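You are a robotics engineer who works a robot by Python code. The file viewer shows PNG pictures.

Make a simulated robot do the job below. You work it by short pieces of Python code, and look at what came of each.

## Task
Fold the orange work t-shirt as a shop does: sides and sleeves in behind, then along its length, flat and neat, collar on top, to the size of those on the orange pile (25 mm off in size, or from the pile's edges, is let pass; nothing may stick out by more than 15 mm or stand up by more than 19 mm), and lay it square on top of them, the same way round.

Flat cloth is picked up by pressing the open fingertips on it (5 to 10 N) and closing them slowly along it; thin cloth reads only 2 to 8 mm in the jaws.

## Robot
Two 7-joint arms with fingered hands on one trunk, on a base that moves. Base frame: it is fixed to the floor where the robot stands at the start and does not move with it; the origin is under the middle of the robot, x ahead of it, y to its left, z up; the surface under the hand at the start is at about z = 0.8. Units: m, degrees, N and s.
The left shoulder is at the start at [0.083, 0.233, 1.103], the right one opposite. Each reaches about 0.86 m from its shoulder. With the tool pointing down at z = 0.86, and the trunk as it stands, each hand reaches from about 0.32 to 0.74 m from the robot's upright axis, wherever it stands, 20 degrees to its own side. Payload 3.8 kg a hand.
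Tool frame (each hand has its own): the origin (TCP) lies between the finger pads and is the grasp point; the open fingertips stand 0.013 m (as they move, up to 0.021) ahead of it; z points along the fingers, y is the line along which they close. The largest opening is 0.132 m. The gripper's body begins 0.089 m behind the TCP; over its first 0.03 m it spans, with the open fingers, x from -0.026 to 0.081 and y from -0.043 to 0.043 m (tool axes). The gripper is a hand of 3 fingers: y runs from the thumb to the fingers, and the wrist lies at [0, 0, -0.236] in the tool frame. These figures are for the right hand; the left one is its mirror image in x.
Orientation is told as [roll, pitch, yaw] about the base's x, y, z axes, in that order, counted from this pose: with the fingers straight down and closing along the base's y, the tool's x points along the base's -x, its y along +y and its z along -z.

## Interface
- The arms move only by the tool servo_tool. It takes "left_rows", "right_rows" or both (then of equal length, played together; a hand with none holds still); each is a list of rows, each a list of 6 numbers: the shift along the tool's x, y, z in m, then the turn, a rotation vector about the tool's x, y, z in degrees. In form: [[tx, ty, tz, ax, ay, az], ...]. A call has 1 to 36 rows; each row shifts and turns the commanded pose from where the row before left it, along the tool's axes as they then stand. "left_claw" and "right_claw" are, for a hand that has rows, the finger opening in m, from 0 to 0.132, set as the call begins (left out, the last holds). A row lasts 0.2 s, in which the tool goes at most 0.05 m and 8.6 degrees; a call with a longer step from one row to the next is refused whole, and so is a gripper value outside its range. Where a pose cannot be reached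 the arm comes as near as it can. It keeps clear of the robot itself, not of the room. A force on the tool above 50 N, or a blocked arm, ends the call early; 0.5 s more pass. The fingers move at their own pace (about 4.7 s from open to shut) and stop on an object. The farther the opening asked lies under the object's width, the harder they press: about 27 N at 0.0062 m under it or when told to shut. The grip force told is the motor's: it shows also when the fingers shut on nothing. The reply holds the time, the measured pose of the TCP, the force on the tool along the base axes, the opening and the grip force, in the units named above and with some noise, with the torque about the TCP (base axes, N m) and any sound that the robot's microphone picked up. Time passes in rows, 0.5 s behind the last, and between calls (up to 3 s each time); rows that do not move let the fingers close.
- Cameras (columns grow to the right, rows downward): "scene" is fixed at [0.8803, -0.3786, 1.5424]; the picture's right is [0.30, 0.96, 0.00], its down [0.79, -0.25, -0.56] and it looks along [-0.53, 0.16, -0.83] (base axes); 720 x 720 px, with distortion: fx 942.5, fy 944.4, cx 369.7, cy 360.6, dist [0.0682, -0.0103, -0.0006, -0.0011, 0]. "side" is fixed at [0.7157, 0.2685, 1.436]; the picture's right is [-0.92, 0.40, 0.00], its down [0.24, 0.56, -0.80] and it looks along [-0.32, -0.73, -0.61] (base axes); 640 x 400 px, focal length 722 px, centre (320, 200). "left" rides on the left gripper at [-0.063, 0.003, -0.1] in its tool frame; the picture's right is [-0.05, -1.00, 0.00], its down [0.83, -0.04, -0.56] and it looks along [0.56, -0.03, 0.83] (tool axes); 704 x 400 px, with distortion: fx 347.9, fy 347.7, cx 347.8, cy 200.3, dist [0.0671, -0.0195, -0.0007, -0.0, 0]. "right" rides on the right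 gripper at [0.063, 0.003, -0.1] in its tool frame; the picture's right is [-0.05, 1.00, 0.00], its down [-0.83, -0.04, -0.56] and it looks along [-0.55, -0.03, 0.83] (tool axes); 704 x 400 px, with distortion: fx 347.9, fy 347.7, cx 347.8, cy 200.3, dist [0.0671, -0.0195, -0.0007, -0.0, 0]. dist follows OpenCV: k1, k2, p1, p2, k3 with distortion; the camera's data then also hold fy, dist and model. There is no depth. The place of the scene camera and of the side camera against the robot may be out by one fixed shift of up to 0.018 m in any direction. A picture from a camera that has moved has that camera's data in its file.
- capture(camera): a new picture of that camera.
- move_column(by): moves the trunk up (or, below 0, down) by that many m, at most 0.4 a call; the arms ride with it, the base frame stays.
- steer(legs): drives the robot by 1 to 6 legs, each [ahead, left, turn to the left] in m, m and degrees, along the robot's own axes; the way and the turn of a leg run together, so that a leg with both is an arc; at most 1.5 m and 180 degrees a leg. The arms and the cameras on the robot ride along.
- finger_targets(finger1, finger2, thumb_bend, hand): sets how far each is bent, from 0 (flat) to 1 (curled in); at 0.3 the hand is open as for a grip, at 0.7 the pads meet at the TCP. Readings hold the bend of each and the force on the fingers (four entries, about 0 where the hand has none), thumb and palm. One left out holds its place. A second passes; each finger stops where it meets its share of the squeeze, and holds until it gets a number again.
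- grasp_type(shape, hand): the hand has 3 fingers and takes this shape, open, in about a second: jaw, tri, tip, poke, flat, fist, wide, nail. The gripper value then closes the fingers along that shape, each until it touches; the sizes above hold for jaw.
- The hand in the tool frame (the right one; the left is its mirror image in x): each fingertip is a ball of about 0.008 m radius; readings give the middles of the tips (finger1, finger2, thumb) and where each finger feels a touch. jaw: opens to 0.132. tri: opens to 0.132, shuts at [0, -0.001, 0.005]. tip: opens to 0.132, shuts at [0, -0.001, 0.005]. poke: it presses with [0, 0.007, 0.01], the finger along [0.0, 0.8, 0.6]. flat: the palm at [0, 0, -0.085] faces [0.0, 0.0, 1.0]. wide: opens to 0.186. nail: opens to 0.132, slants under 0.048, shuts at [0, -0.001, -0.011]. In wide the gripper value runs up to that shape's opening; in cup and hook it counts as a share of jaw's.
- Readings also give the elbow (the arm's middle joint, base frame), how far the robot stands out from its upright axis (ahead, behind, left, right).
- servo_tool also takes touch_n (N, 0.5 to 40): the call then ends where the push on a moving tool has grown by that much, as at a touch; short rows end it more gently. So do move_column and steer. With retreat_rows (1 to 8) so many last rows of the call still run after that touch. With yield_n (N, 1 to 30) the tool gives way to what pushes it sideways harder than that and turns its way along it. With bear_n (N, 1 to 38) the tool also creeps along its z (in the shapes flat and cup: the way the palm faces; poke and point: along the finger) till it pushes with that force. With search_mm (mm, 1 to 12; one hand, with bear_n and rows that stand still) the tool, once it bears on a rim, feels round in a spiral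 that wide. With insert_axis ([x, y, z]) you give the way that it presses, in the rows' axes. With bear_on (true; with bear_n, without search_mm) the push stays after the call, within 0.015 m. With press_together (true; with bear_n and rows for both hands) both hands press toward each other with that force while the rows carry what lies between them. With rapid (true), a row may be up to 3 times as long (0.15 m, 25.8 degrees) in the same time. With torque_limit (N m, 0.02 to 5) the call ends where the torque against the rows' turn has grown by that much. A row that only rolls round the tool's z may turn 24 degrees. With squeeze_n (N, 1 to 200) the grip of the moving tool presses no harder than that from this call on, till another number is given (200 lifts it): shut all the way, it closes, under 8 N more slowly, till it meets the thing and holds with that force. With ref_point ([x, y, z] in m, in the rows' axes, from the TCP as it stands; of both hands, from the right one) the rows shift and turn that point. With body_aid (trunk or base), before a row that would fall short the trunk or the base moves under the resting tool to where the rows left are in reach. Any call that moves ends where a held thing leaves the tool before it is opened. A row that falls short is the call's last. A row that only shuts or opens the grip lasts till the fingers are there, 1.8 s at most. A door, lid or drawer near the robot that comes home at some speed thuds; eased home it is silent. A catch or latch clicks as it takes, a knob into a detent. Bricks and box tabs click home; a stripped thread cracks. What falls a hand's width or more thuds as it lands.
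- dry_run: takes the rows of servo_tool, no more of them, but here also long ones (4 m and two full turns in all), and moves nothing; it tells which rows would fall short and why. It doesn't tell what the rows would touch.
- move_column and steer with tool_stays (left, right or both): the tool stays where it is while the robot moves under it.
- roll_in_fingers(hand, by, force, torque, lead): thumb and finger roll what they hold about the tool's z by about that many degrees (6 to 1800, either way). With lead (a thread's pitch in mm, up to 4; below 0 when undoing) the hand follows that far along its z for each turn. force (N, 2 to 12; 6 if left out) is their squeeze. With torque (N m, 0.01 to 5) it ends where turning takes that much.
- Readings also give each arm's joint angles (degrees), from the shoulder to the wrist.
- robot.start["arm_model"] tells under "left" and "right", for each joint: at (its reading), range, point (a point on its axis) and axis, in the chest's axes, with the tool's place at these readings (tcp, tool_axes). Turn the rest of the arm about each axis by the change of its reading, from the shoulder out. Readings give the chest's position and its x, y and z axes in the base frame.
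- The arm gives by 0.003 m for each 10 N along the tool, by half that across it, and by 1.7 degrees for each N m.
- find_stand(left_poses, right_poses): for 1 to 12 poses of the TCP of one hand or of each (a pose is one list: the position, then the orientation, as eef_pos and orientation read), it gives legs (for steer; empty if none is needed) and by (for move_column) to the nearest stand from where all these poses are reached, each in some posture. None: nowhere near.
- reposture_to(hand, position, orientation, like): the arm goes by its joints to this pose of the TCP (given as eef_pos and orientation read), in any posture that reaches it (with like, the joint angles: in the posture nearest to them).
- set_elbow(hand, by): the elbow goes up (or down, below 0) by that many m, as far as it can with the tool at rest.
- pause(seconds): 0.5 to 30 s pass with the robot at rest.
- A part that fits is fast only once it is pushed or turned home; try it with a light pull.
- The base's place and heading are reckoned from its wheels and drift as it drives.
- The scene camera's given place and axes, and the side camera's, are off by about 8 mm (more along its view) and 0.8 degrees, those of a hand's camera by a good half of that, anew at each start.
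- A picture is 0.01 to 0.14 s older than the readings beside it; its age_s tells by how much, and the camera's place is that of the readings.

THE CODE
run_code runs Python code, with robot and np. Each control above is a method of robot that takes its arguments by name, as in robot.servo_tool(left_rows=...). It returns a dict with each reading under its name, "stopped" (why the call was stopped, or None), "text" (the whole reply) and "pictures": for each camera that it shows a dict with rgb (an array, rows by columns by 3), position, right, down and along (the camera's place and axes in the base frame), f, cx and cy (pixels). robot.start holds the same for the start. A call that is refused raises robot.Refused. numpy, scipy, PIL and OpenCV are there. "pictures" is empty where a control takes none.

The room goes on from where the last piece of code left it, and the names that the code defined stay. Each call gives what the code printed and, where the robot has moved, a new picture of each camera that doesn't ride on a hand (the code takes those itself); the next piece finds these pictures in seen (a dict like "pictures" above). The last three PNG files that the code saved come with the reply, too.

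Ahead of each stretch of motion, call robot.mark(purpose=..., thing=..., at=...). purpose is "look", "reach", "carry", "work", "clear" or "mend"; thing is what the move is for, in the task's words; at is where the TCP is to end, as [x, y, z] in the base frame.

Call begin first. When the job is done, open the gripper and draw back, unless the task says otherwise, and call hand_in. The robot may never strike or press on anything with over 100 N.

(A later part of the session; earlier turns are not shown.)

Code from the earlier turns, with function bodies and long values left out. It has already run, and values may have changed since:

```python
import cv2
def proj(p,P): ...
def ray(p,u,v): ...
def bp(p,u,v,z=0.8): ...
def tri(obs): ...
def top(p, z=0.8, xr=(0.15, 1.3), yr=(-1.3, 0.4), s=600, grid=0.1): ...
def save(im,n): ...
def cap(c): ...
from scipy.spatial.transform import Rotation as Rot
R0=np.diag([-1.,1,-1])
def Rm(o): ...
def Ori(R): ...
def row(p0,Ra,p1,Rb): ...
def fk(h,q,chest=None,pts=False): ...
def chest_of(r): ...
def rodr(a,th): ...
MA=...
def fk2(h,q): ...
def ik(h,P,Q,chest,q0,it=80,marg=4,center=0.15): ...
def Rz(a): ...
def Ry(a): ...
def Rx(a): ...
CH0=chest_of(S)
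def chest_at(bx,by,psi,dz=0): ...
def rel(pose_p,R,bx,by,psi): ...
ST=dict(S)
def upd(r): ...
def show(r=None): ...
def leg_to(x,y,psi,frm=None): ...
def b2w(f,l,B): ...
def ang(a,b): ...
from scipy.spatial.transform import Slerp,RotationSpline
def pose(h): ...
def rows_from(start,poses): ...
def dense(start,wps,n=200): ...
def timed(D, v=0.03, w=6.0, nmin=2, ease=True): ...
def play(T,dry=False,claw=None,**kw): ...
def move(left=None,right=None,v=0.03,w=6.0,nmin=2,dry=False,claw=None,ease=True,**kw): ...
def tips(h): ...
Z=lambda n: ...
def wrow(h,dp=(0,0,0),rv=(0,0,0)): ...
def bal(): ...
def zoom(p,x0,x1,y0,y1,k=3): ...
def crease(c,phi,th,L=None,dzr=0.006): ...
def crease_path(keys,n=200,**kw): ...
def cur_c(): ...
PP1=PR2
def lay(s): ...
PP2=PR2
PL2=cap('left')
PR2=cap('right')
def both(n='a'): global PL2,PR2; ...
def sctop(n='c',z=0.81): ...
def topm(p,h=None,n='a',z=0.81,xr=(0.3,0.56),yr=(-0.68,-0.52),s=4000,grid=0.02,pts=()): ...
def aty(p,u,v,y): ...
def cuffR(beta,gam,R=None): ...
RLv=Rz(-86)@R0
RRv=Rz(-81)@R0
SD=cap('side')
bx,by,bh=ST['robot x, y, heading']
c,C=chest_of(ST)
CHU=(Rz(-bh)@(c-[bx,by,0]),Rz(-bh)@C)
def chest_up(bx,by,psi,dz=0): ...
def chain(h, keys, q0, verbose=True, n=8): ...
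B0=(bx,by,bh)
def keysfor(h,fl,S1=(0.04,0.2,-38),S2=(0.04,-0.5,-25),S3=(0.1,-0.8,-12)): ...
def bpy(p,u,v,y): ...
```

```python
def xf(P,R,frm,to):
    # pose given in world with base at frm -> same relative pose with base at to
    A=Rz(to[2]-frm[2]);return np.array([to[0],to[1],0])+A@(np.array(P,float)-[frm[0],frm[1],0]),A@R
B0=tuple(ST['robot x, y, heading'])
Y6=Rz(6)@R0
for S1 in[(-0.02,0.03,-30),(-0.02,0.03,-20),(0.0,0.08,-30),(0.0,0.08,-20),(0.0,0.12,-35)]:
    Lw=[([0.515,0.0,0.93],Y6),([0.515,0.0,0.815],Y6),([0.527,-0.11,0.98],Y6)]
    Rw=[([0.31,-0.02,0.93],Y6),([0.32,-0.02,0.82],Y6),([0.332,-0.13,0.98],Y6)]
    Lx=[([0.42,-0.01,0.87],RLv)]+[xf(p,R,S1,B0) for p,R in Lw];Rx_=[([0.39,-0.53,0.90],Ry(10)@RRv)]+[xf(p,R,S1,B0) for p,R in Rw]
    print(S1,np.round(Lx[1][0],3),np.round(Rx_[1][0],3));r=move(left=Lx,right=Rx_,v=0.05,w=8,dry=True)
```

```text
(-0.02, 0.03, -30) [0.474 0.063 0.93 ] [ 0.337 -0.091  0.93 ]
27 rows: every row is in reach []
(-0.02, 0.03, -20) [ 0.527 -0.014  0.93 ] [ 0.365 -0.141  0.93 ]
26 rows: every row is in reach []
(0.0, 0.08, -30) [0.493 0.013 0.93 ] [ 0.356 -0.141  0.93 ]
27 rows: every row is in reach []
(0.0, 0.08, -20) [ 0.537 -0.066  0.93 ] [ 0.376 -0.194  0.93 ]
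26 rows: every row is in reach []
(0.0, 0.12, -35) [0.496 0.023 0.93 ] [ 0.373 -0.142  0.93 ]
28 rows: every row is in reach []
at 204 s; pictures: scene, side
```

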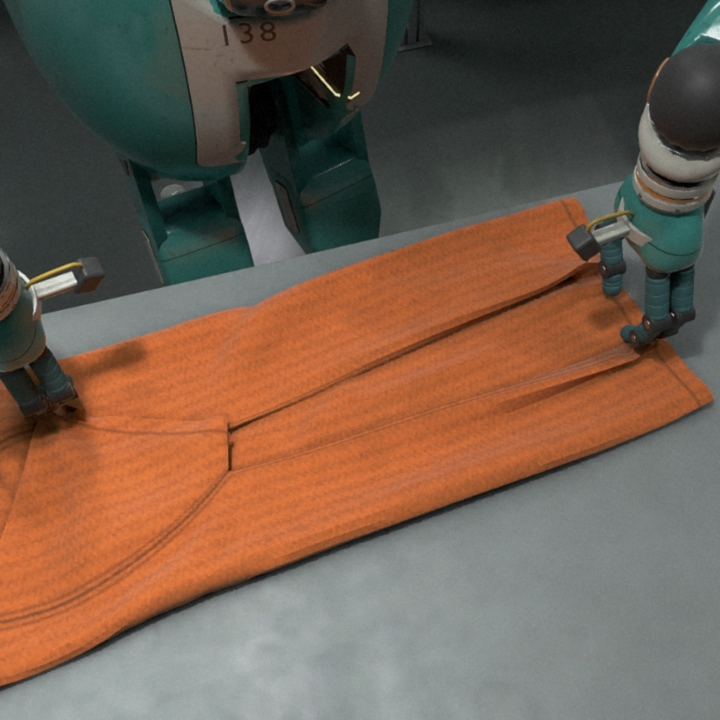

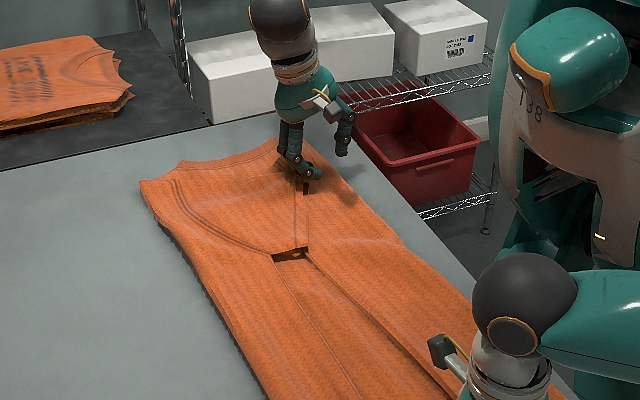

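```python
from scipy.optimize import least_squares
def ike(h,P,Q,chest,q0,edir,we=0.03,marg=5):
    c,C=chest;rg=MA[h][5];lo=rg[:,0]+marg;hi=rg[:,1]-marg;q0=np.clip(np.array(q0,float),lo+1e-3,hi-1e-3)
    ed=np.array(edir,float);ed/=np.linalg.norm(ed)
    def res(q):
        p,R,ax,pp=fk2(h,q);p=c+C@p;R=C@R;pp=c+pp@C.T
        return np.r_[p-P,0.3*Rot.from_matrix(Q@R.T).as_rotvec(),we*(pp[3]-((pp[1]+pp[5])/2+0.3*ed)),2e-5*(q-q0)]
    s=least_squares(res,q0,bounds=(lo,hi));q=s.x
    p,R,ax,pp=fk2(h,q);p=c+C@p;R=C@R;pp=c+pp@C.T
    return q,np.linalg.norm(p-P),np.degrees(Rot.from_matrix(Q@R.T).magnitude()),np.vstack([pp,p])
def shelf_clear(pp):
    # distance of arm surface to the shelf block x<0.445,y<-1.087
    out=[]
    for a,b,ra,rb in[(pp[1],pp[3],0.09,0.068),(pp[3],pp[5],0.068,0.05),(pp[5],pp[5]*0.4+pp[7]*0.6,0.05,0.05)]:
        for s in np.linspace(0,1,9):
            X=a*(1-s)+b*s;d=np.hypot(max(X[0]-0.445,0),max(X[1]+1.087,0));out.append(d-(ra*(1-s)+rb*s))
    return min(out)
def Rlay(pitch,yawoff=0,side=0): return Rx(side)@Rz(90+yawoff)@Rx(-pitch)@R0
print(Rlay(45)[:,2],Rlay(45,0,-20)[:,2],Rlay(80,-25)[:,2])
S3=(0.06,-0.66,-10)
qr=[60,10,0,40,0,20,40];ql=[100,30,-90,40,-90,20,90]
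for s in np.linspace(0,1,5):
    x=0.88-0.28*s;z=1.14-0.27*s;pit=80-40*s
    q,e,a,pp=ike('right',np.array([x,-1.08,z]),Rlay(pit,-20+8*s,-12*s),chest_at(*S3),qr,[0,0.2,-1]);qr=q
    print('R',round(s,2),np.round(q),'%.3f %.1f'%(e,a),'elb',np.round(pp[3],2),'wr',np.round(pp[5],2),'clear %.3f'%shelf_clear(pp),'sw %.2f'%np.linalg.norm(pp[5]-pp[1]))
    q,e,a,pp=ike('left',np.array([x,-0.88,z]),Rlay(pit,-30+25*s,-10*s),chest_at(*S3),ql,[0,1,0]);ql=q
    print('   L',np.round(q),'%.3f %.1f'%(e,a),'elb',np.round(pp[3],2),'wr',np.round(pp[5],2),'sw %.2f'%np.linalg.norm(pp[5]-pp[1]))
```

```text
[ 0.707 -0.    -0.707] [ 0.707 -0.242 -0.664] [ 0.893 -0.416 -0.174]
R 0.0 [106.   5.  52.  57. -30. -42. 167.] 0.000 0.0 elb [ 0.42 -0.89  1.05] wr [ 0.66 -1.    1.18] clear 0.091 sw 0.57
   L [ 124.   26.  -80.   46. -142.   30.   63.] 0.000 0.0 elb [ 0.49 -0.53  1.16] wr [ 0.68 -0.76  1.18] sw 0.59
R 0.25 [ 90.   4.  36.  80. -18. -65. 167.] 0.000 0.0 elb [ 0.4  -0.9   0.96] wr [ 0.6  -1.01  1.15] clear 0.084 sw 0.51
   L [ 120.   30.  -77.   68. -148.   53.   75.] 0.000 0.0 elb [ 0.5  -0.51  1.14] wr [ 0.61 -0.79  1.15] sw 0.55
R 0.5 [ 77.   6.  28.  96. -12. -81. 167.] 0.000 0.0 elb [ 0.36 -0.92  0.9 ] wr [ 0.54 -1.01  1.12] clear 0.057 sw 0.46
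   L [ 116.   28.  -76.   80. -146.   70.   84.] 0.000 0.0 elb [ 0.5  -0.51  1.12] wr [ 0.54 -0.81  1.12] sw 0.51
R 0.75 [ 67.   4.  26. 108. -12. -92. 163.] 0.000 0.0 elb [ 0.32 -0.92  0.85] wr [ 0.49 -1.01  1.08] clear 0.038 sw 0.41
   L [ 112.   24.  -74.   87. -144.   81.   93.] 0.000 0.0 elb [ 0.5  -0.53  1.09] wr [ 0.49 -0.83  1.08] sw 0.49
R 1.0 [  58.    1.   26.  117.  -13. -100.  158.] 0.000 0.0 elb [ 0.28 -0.91  0.82] wr [ 0.45 -1.01  1.04] clear 0.021 sw 0.38
   L [ 105.   20.  -72.   91. -142.   89.  101.] 0.000 0.0 elb [ 0.49 -0.54  1.04] wr [ 0.45 -0.84  1.05] sw 0.48
at 204 s; pictures: none, as the robot has not moved
```

```python
def fakecam(h,P,R):
    p=dict(PR2 if h=='right' else PL2);p0,R0_=pose(h)
    A=R@R0_.T
    p['position']=list(np.array(P)+A@(np.array(p['position'])-p0))
    for k in('right','down','along'):p[k]=list(A@np.array(p[k]))
    return p
S1=(-0.02,0.01,-32)
pr,Rr=pose('right')
for P,R in[([0.40,-0.50,0.95],RRv),([0.42,-0.48,0.95],Rz(10)@RRv),([0.42,-0.48,0.95],Rz(30)@RRv),([0.42,-0.48,0.95],Rx(20)@RRv)]:
    P1,R1=xf(P,R,B0,S1);fc=fakecam('right',P1,R1)
    print(np.round(P1,2),np.round(Ori(R1)),np.round(proj(fc,np.array([[0.32,-0.70,0],[0.32,-0.70,0.3],[0.32,-0.7,0.6],[0.272,-0.747,0.8],[0.5,-0.8,0]]))).tolist())
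```

```text
[ 0.06 -0.39  0.95] [   0.    0. -126.] [[495.0, 28.0], [548.0, 51.0], [662.0, 98.0], [783.0, 243.0], [578.0, 11.0]]
[ 0.09 -0.39  0.95] [   0.    0. -116.] [[471.0, 61.0], [513.0, 93.0], [598.0, 157.0], [671.0, 302.0], [546.0, 60.0]]
[ 0.09 -0.39  0.95] [  0.   0. -96.] [[438.0, 100.0], [465.0, 141.0], [519.0, 220.0], [542.0, 357.0], [497.0, 122.0]]
[ 0.09 -0.39  0.95] [   3.   20. -125.] [[458.0, 156.0], [505.0, 171.0], [609.0, 205.0], [766.0, 338.0], [526.0, 143.0]]
at 204 s; pictures: none, as the robot has not moved
```

```python
S1=(-0.02,0.01,-32)
Y6=Rz(6)@R0; YF=Rz(-174)@R0
Lp,LR=xf([0.515,0.005,0.93],Y6,S1,B0)
L=[([0.422,-0.010,0.827],RLv),([0.415,-0.005,0.88],Rz(12)@RLv),([0.44,0.04,0.93],Rz(70)@RLv),(Lp,LR)]
Rw=[([0.360,-0.537,0.853],Ry(15)@RRv),([0.375,-0.53,0.90],Ry(12)@RRv),([0.405,-0.50,0.94],Rz(4)@Ry(4)@RRv),([0.42,-0.48,0.95],Rz(8)@RRv)]
r=move(left=L,right=Rw,v=0.025,w=8,dry=True)
if 'every row' in r['text']:
    robot.mark(purpose='clear',thing='orange t-shirt',at=[float(v) for v in Lp])
    move(left=L,right=Rw,v=0.025,w=8)
    PLa=cap('left');PRa=cap('right');SDa=cap('side');SCa=cap('scene')
    robot.mark(purpose='reach',thing='hem of the orange t-shirt',at=[0.515,0.005,0.93])
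    r=upd(robot.steer(legs=[leg_to(*S1)]));show(r)
    both();save(np.vstack([PLa['rgb'],PRa['rgb']]),'b');save(cv2.resize(SDa['rgb'],None,fx=2,fy=2,interpolation=cv2.INTER_CUBIC),'c')
```

```text
21 rows: every row is in reach []
t 208.8 stopped None base [0.0609, -0.2781, 12.8] chest [0.0448, -0.2818, 1.182] 7.5
  left [0.4439, 0.0954, 0.9306] [0.2, 0.3, 50.9] F [-0.2, -0.2, -0.1] w 0.0354 g 0.0 q [ 72.  69. -63. 102. -92.  88.  -4.]
  right [0.4194, -0.4803, 0.9496] [-0.5, 0.0, -72.9] F [0.0, -0.3, 0.1] w 0.035 g 0.0 q [ 71.  88. -64. 137.  92. -81.  61.]
t 211.9 stopped None base [-0.0187, 0.0068, -32.2] chest [-0.0328, 0.0165, 1.1821] 7.5
  left [0.5161, -0.0014, 0.9303] [0.3, 0.3, 5.5] F [-0.2, 0.0, -0.1] w 0.0354 g 0.1 q [ 72.  69. -63. 102. -92.  88.  -4.]
  right [0.0903, -0.3896, 0.9493] [-0.4, 0.0, -117.8] F [-0.2, 0.1, 0.3] w 0.035 g 0.0 q [ 71.  88. -64. 137.  92. -81.  60.]
at 212 s; pictures: scene, side, a.png, b.png, c.png
```

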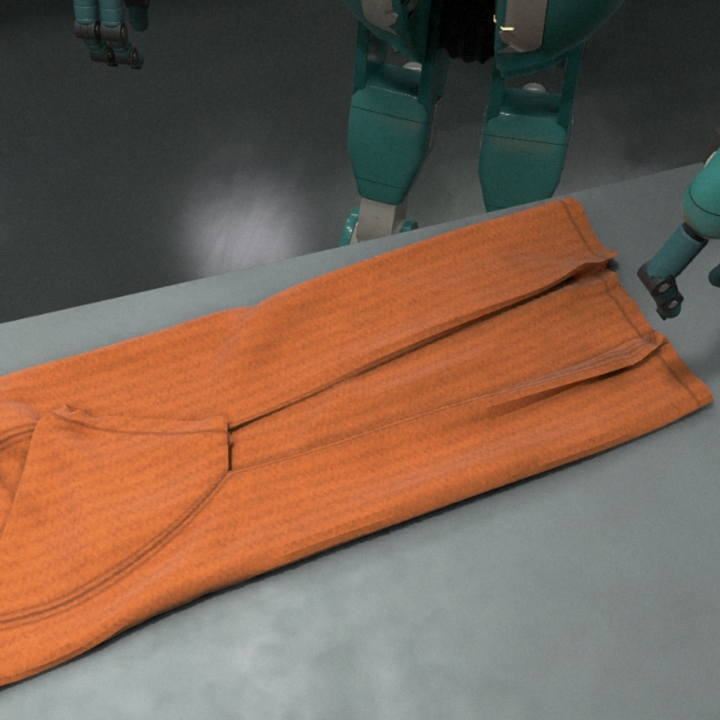

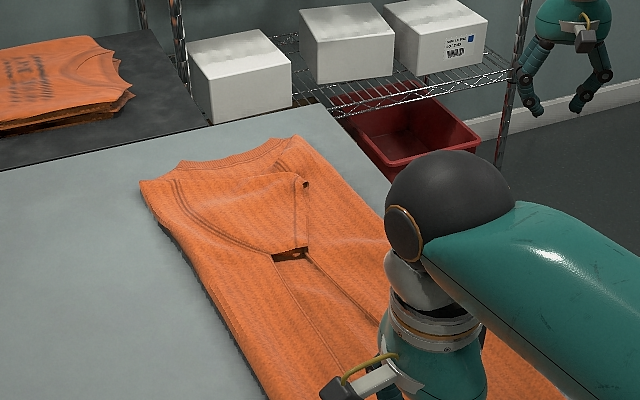

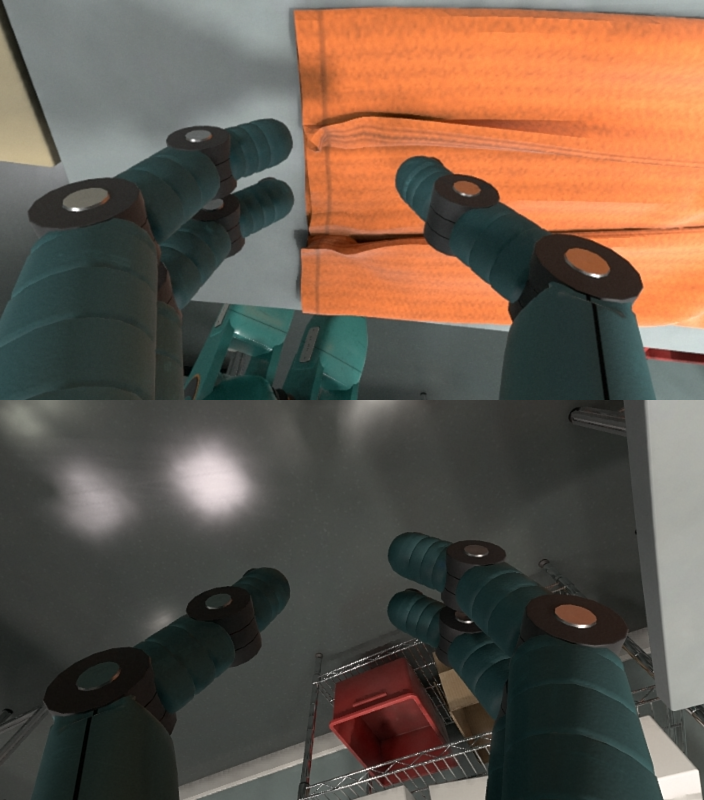

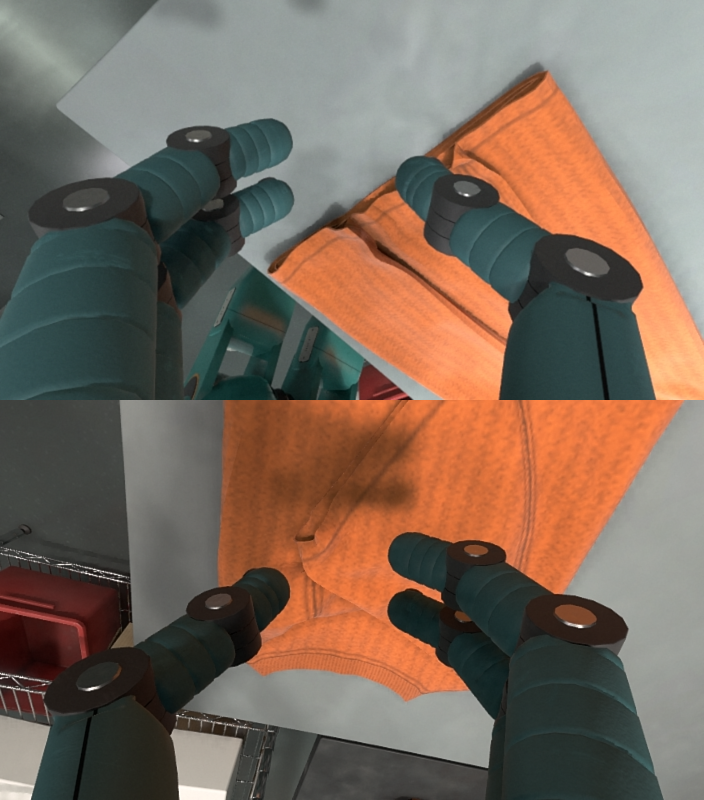

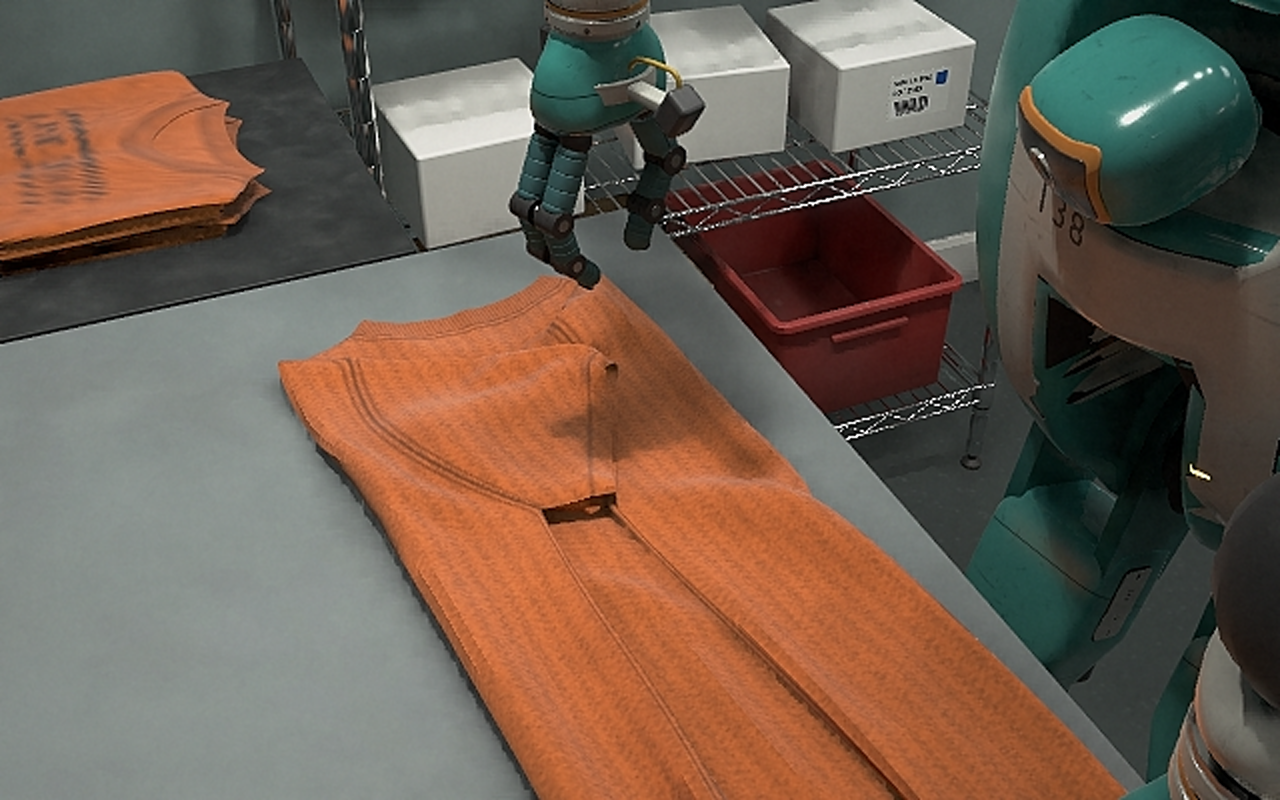

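```python
PRlook=PR2
print('table leg',bp(PR2,574,16,0),'shelf posts',bp(PR2,319,254,0),bp(PR2,544,162,0),'table corner',bp(PR2,668,311,0.8),'edge',bp(PR2,645,0,0.8))
print('foot',bp(cap('scene'),348,240,0.06),bp(cap('scene'),410,226,0.06))
save(zoom(PR2,404,704,0,330,3),'a')
topm(PL2,'left','b',z=0.806,xr=(0.25,0.6),yr=(-0.2,0.1),s=3000,grid=0.02);
topm(PRa,None,'c',z=0.808,xr=(0.28,0.68),yr=(-0.78,-0.38),s=2500,grid=0.02);
```

```text
table leg [ 0.559 -0.737  0.   ] shelf posts [-0.475 -1.1    0.   ] [ 0.395 -1.132  0.   ] table corner [ 0.25  -0.763  0.8  ] edge [ 0.263 -0.445  0.8  ]
foot [-0.364 -0.04   0.06 ] [-0.363  0.094  0.06 ]
at 212 s; pictures: a.png, b.png, c.png
```

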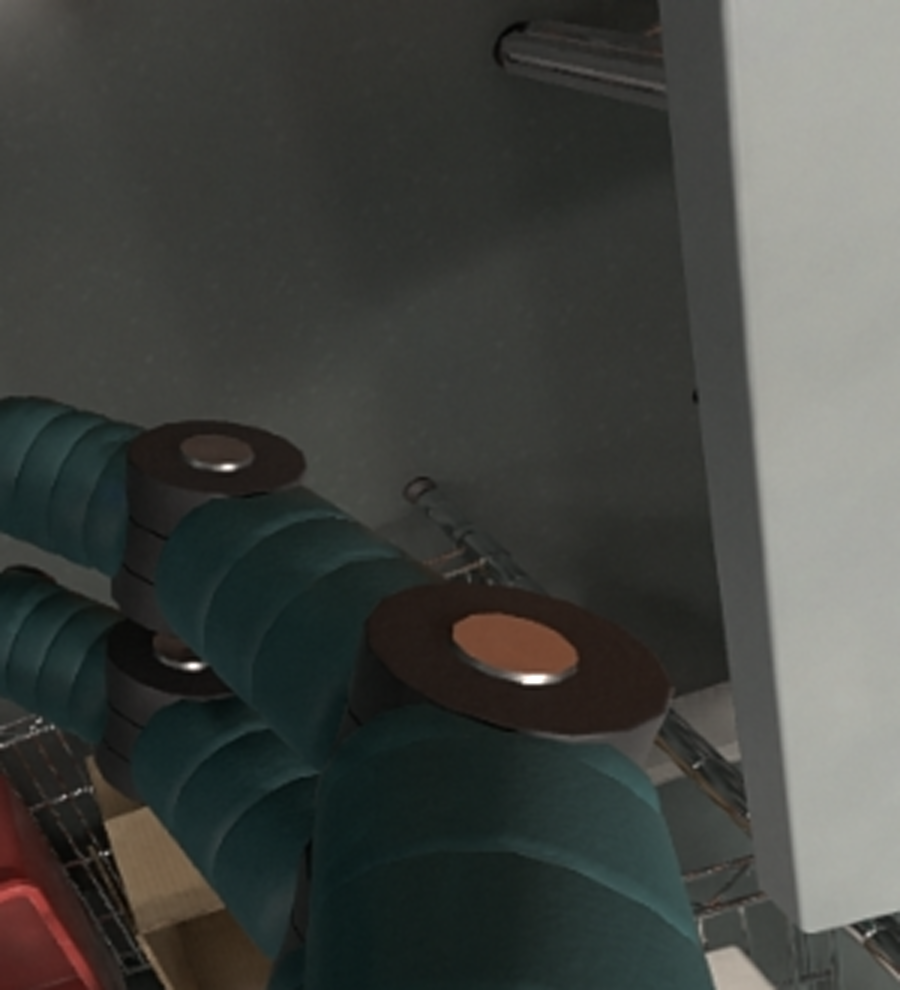

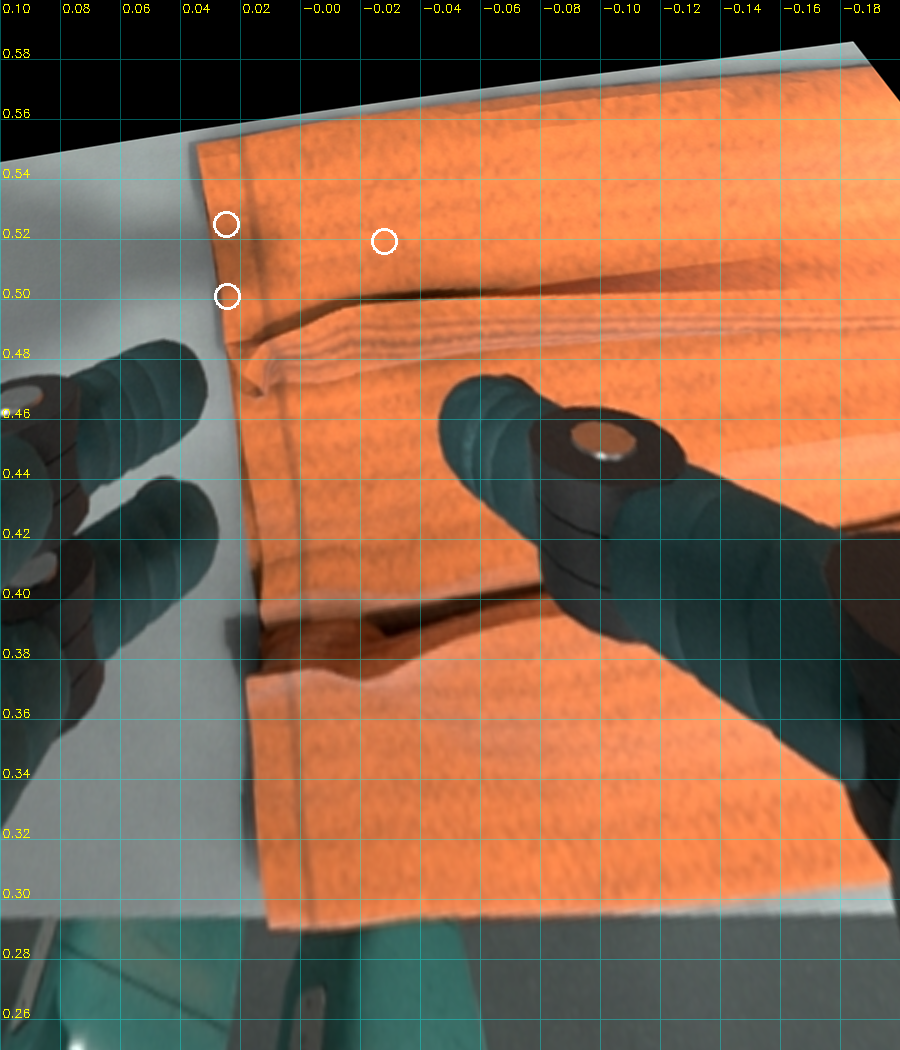

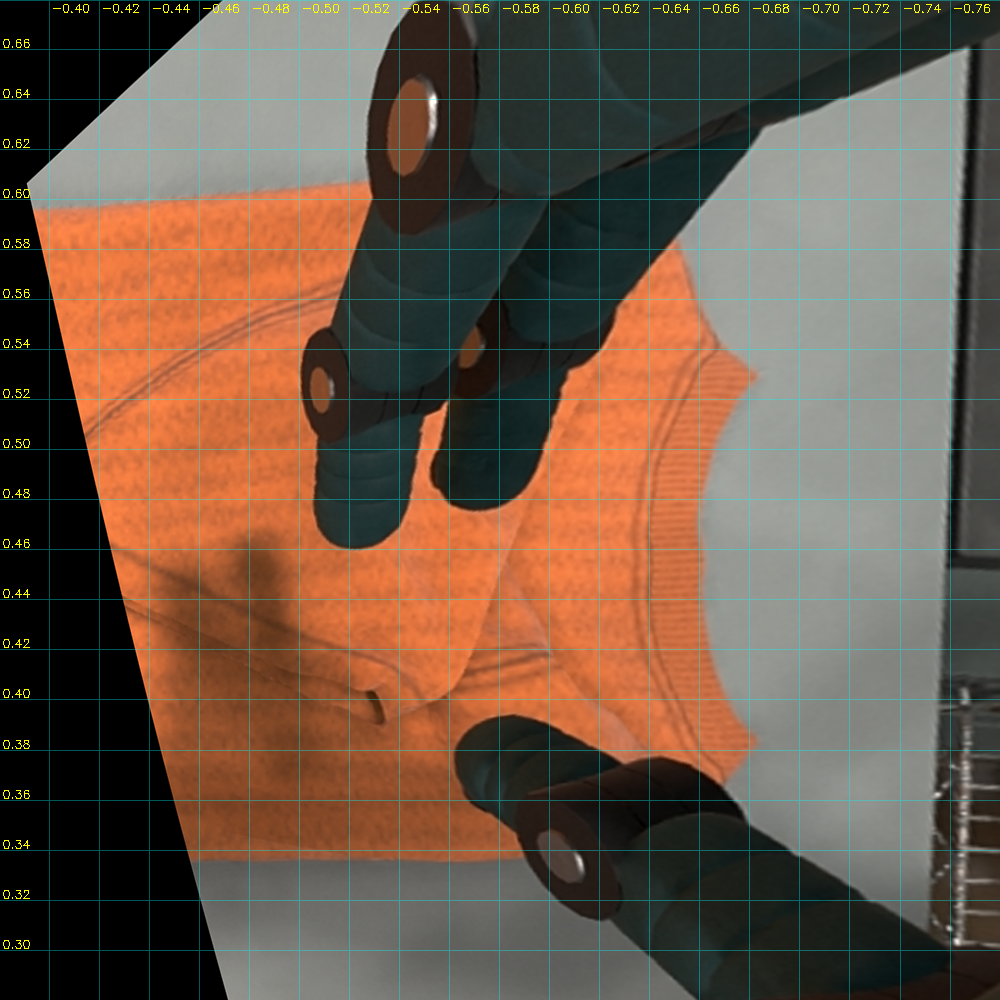

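```python
pics={k:v for k,v in globals().items() if isinstance(v,dict) and 'rgb' in v and 'position' in v}
for k,v in pics.items():
    uv=proj(v,np.array([[0.55,-0.85,0.845],[0.88,-0.85,0.845],[0.88,-1.11,0.845],[0.55,-1.11,0.845]]))
    H,W=v['rgb'].shape[:2];n=int(((uv[:,0]>0)&(uv[:,0]<W)&(uv[:,1]>0)&(uv[:,1]<H)).sum())
    if n>=2 and W!=640: print(k,n,np.round(v['position'],2))
A=np.mean([cap('side')['rgb'].astype(float) for _ in range(6)],0).astype(np.uint8);SDm=dict(cap('side'));SDm['rgb']=A
save(zoom(SDm,0,160,20,150,8),'a')
```

```text
PP1 3 [ 0.51 -0.63  1.41]
PP2 4 [ 0.55 -0.54  1.13]
at 212 s; pictures: a.png
```

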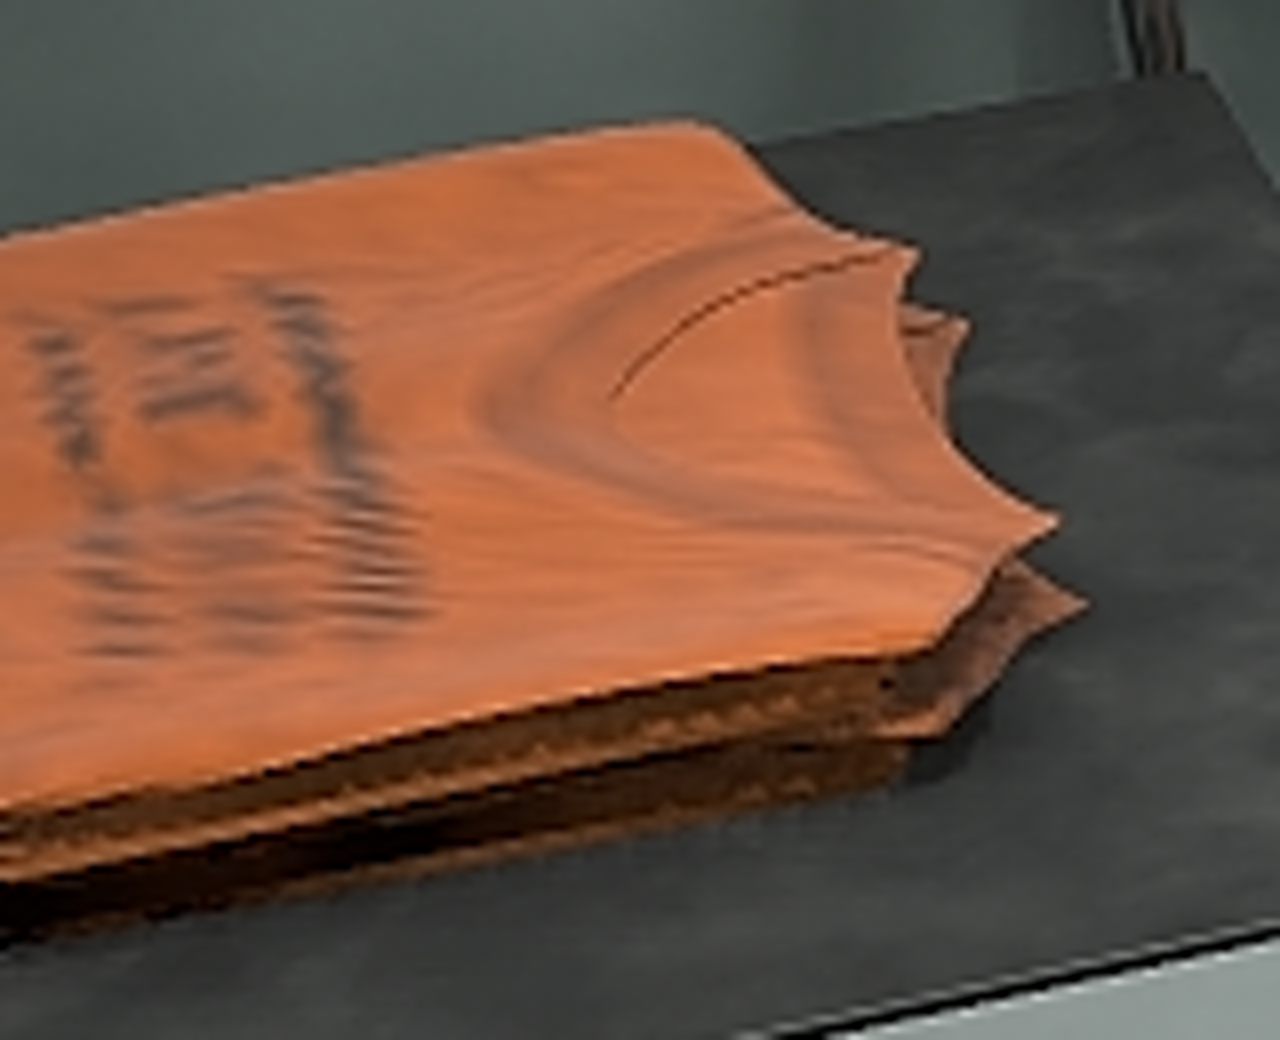

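```python
save(np.vstack([cv2.resize(p['rgb'],None,fx=1.8,fy=1.8,interpolation=cv2.INTER_CUBIC) for p in(PP1,PP2)]),'a')
topm(PP1,None,'b',z=0.845,xr=(0.48,0.96),yr=(-1.2,-0.76),s=2000,grid=0.02);
topm(PP2,None,'c',z=0.845,xr=(0.48,0.96),yr=(-1.2,-0.76),s=2000,grid=0.02);
```

```text
at 212 s; pictures: a.png, b.png, c.png
```

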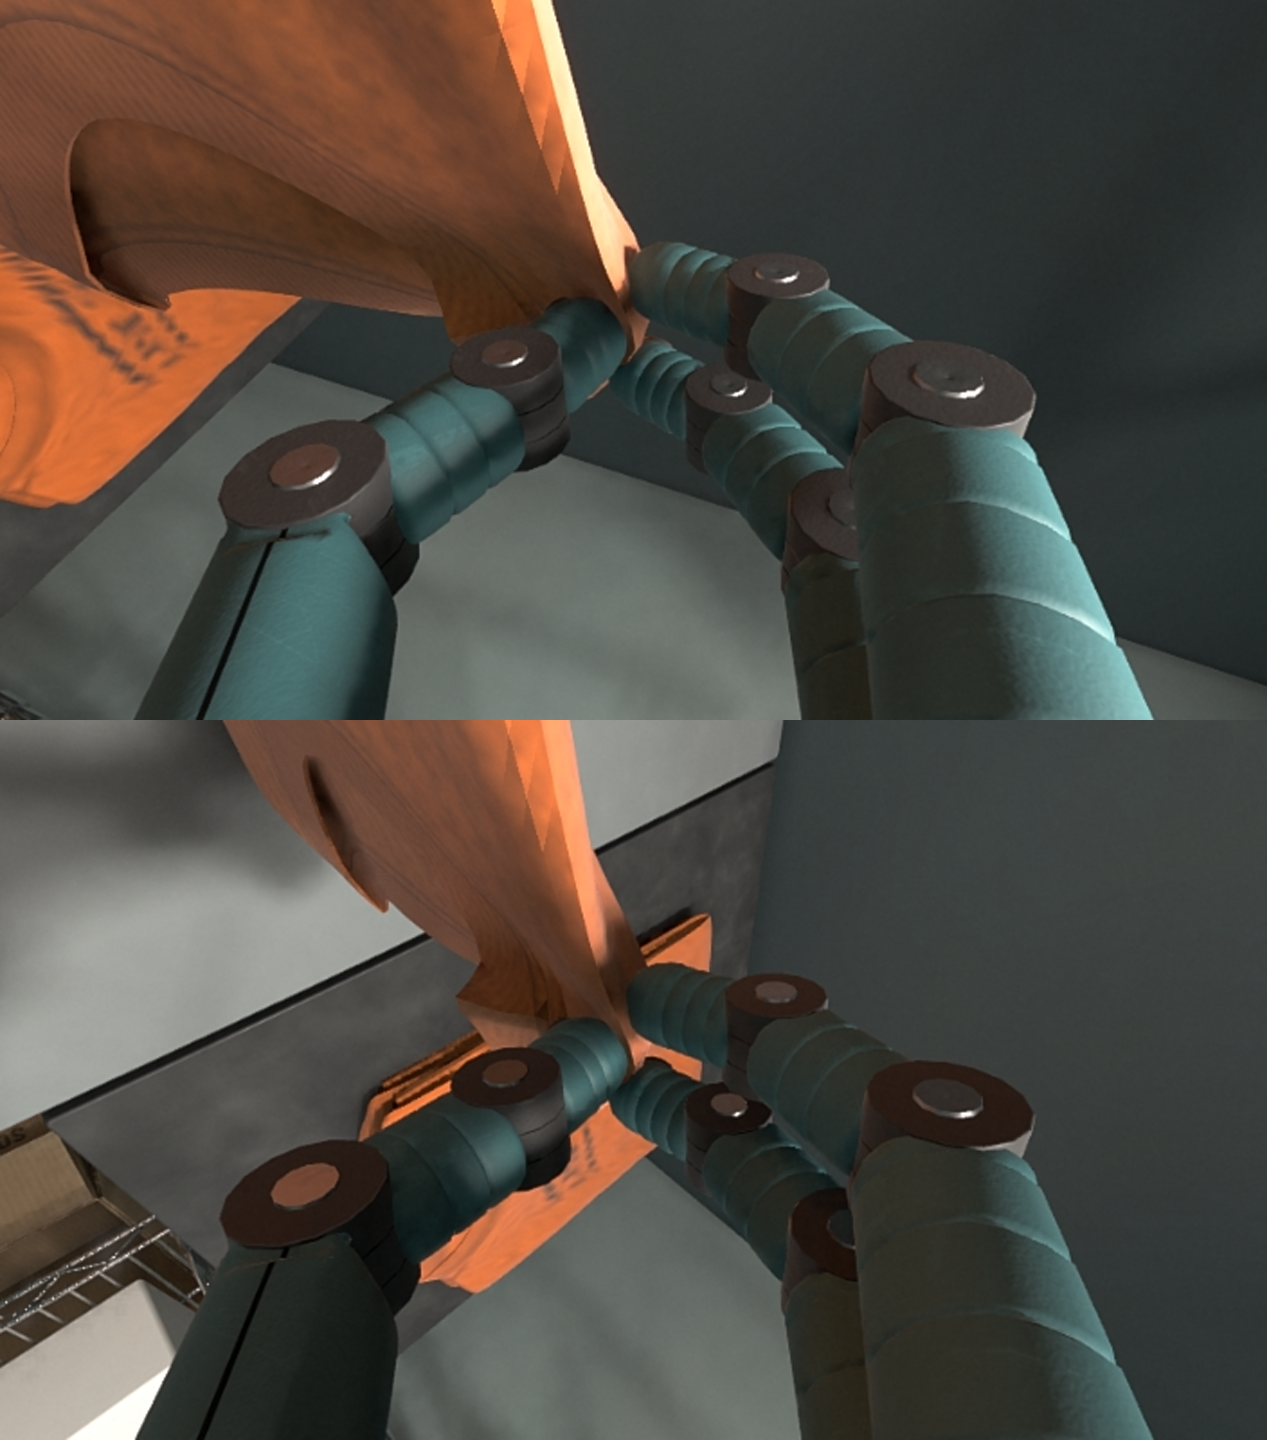

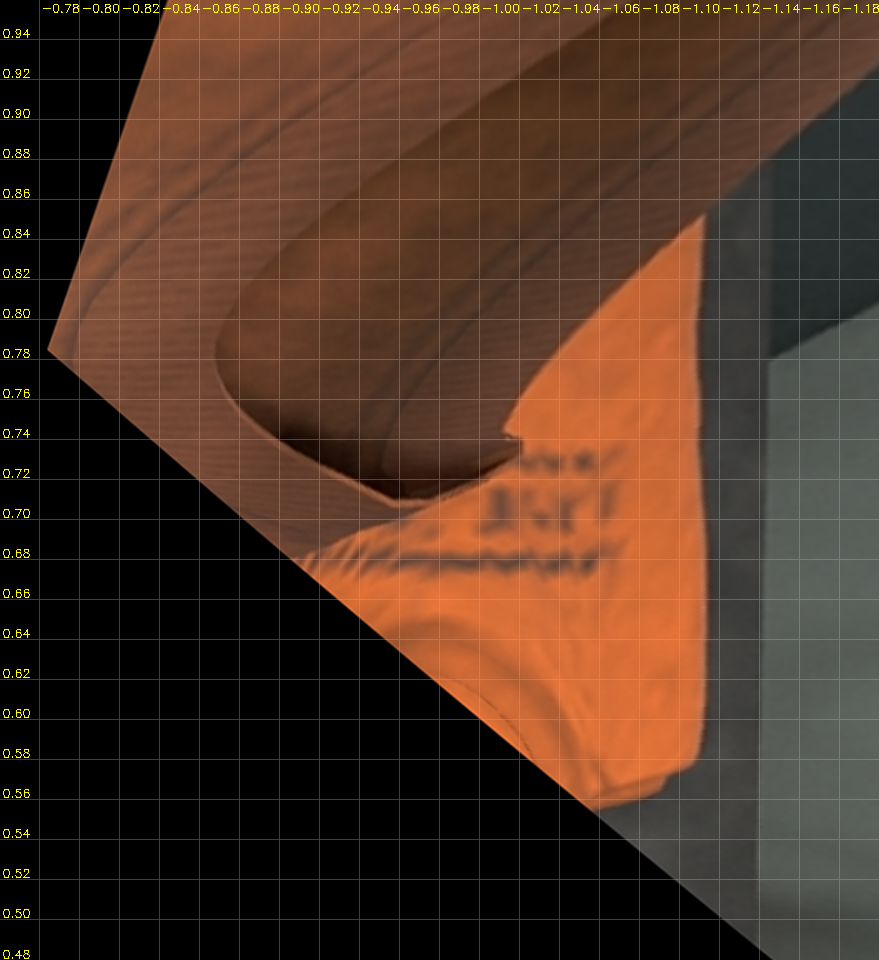

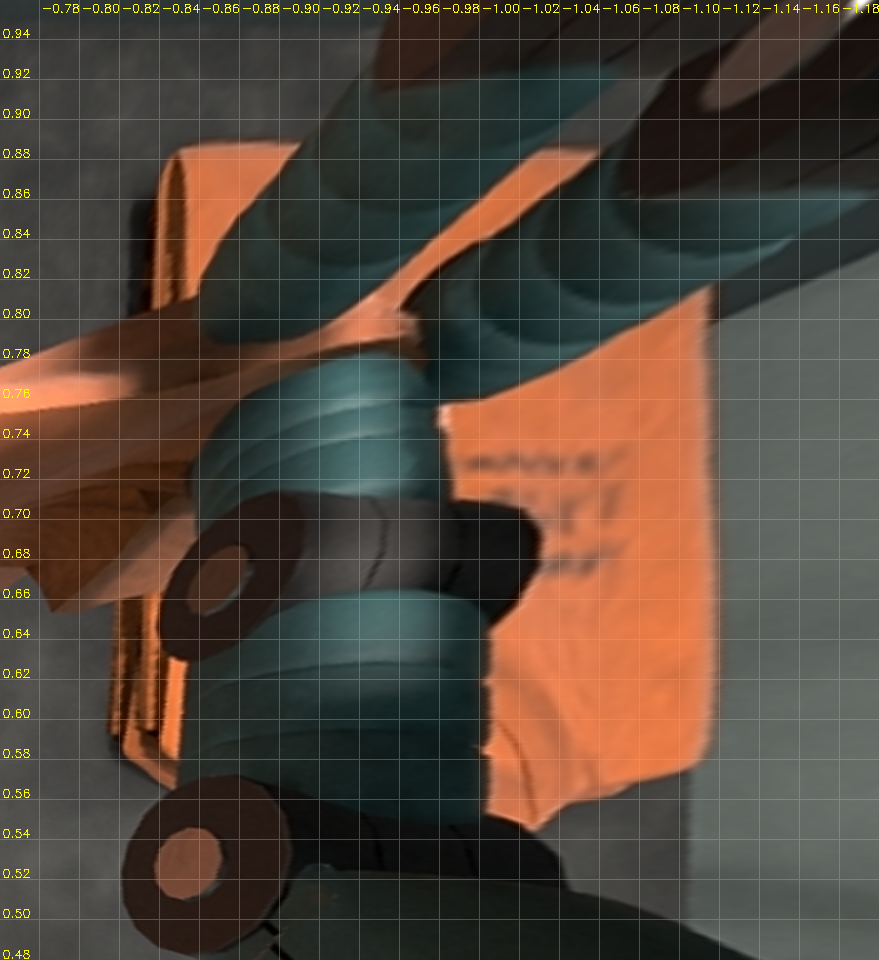

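```python
def sd(u,v,z): return bp(SDm,u/8-0.44,20+v/8-0.44,z)
for z in(0.83,0.838,0.845):
    a,b=sd(920,250,z),sd(1060,520,z);print(z,'tips',a,b,np.linalg.norm(a-b),'shoulders',sd(712,124,z),sd(935,643,z),np.linalg.norm(sd(712,124,z)-sd(935,643,z)))
for z in(0.81,0.817,0.823):
    a,b=sd(970,320,z),sd(1090,602,z);print(z,'lower tips',a,b,np.linalg.norm(a-b),sd(942,735,z))
print('bottom',sd(900,778,0.8),sd(300,905,0.8))
# my shirt in the side camera
save(zoom(SDm,125,325,120,210,6),'a')
c1=bp(PP2,711/1.8,(915-720)/1.8,0.84);print('fold corner',c1)
print('tri shoulder -y',tri([(SDm,712/8-.44,20+124/8-.44),(PP2,477/1.8,(1291-720)/1.8),(PP1,82/1.8,501/1.8)]))
print('tri tip -y',tri([(SDm,920/8-.44,20+250/8-.44),(PP2,421/1.8,(1281-720)/1.8)]))
save(np.hstack([zoom(PP2,180,300,180,330,6),zoom(PP2,330,430,80,230,6)]),'b')
save(robot.start['pictures']['scene']['rgb'],'c')
```

```text
0.83 tips [ 0.567 -1.044  0.83 ] [ 0.565 -0.897  0.83 ] 0.1469156958692163 shoulders [ 0.6   -1.136  0.83 ] [ 0.6   -0.854  0.83 ] 0.28200139237144217
0.838 tips [ 0.569 -1.027  0.838] [ 0.567 -0.882  0.838] 0.14497621473562927 shoulders [ 0.602 -1.117  0.838] [ 0.602 -0.839  0.838] 0.27827860171307334
0.845 tips [ 0.571 -1.012  0.845] [ 0.568 -0.868  0.845] 0.14327916874374103 shoulders [ 0.603 -1.101  0.845] [ 0.603 -0.826  0.845] 0.2750211598870005
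0.81 lower tips [ 0.558 -1.044  0.81 ] [ 0.562 -0.895  0.81 ] 0.1491522756105122 [ 0.603 -0.85   0.81 ]
0.817 lower tips [ 0.56  -1.03   0.817] [ 0.563 -0.882  0.817] 0.14748443866279082 [ 0.604 -0.838  0.817]
0.823 lower tips [ 0.562 -1.017  0.823] [ 0.565 -0.871  0.823] 0.14605486413617275 [ 0.605 -0.827  0.823]
bottom [ 0.613 -0.854  0.8  ] [ 0.736 -0.852  0.8  ]
fold corner [ 0.893 -0.855  0.84 ]
tri shoulder -y (array([ 0.588, -1.126,  0.833]), [np.float64(0.012778582257896087), np.float64(0.008317509160713278), np.float64(0.006554795686681284)])
tri tip -y (array([ 0.55 , -1.161,  0.772]), [np.float64(0.004892628326900235), np.float64(0.004892628326900393)])
at 212 s; pictures: a.png, b.png, c.png
```

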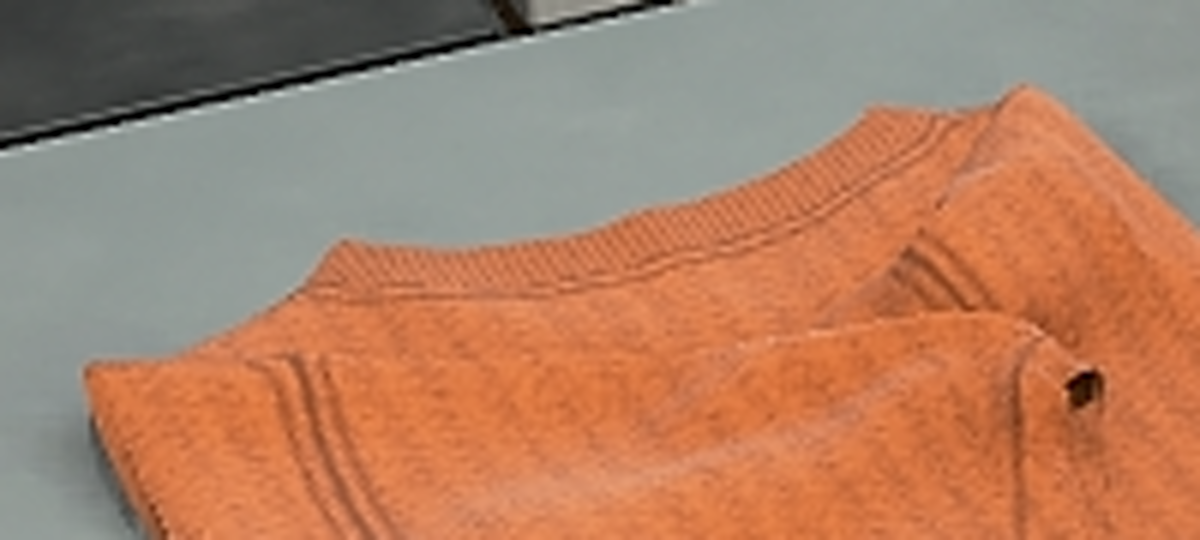

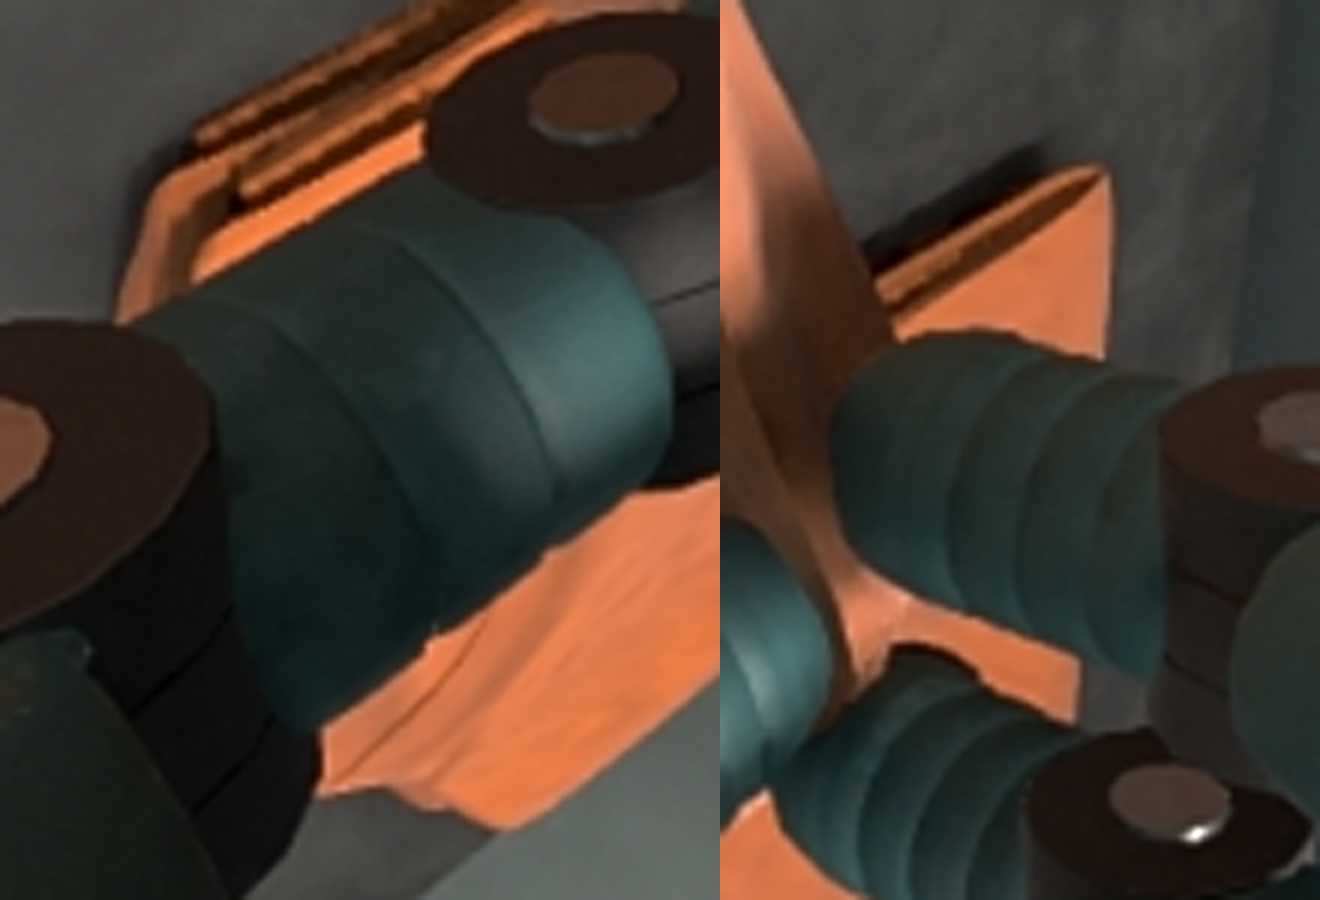

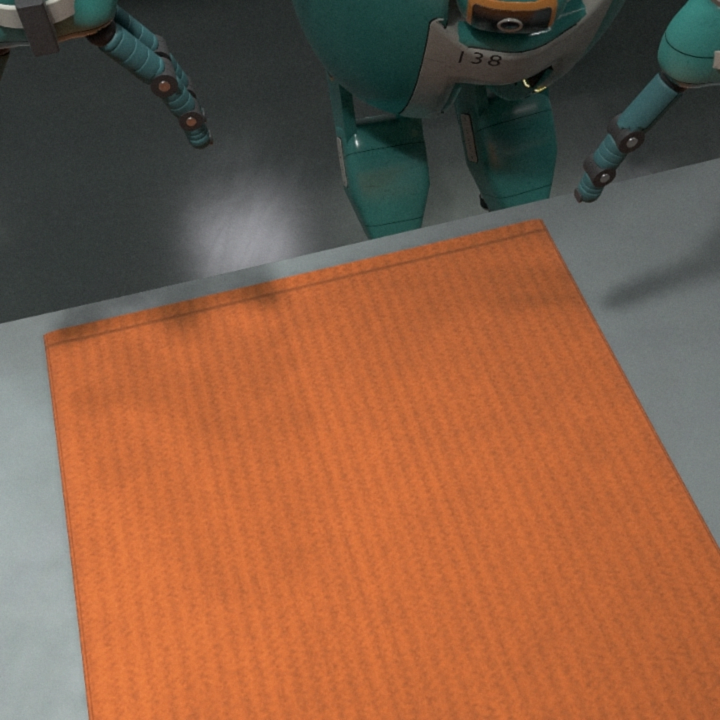

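```python
RL1=Rz(6)@Rx(-2.8)@R0; RR1=Rz(6)@Rx(-3.2)@Rz(180)@R0
L=[([0.518,0.004,0.91],Y6),([0.520,0.009,0.88],RL1),([0.520,0.010,0.855],RL1)]
Rw=[([0.22,-0.20,0.95],Rz(-148)@R0),([0.305,-0.04,0.91],Rz(3)@Rz(-174)@R0),([0.318,-0.004,0.86],RR1)]
r=move(left=L,right=Rw,v=0.04,w=8,dry=True)
if 'every row' in r['text']:
    robot.mark(purpose='reach',thing='hem corners of the orange t-shirt',at=[0.52,0.01,0.815])
    move(left=L,right=Rw,v=0.04,w=8,claw={'left':0.04,'right':0.04})
    both()
    topm(PL2,'left','b',z=0.805,xr=(0.38,0.58),yr=(-0.1,0.1),s=4000,grid=0.02)
    topm(PR2,'right','c',z=0.805,xr=(0.22,0.42),yr=(-0.1,0.1),s=4000,grid=0.02);print(ST['right_elbow'])
```

```text
15 rows: every row is in reach []
t 215.4 stopped None base [-0.0187, 0.0071, -32.2] chest [-0.0332, 0.0173, 1.1821] 7.5
  left [0.5199, 0.01, 0.8549] [-2.6, 0.0, 5.9] F [-0.3, 0.0, 0.0] w 0.0391 g 0.0 q [ 64.  68. -65. 101. -98.  77.  -5.]
  right [0.3179, -0.003, 0.8602] [3.2, 0.0, -173.9] F [-0.5, 0.0, 0.3] w 0.0398 g 0.1 q [ 90.  -1. -79.  84.  77. -88. 154.]
[0.188, -0.258, 1.1268]
at 215 s; pictures: scene, side, a.png, b.png, c.png
```

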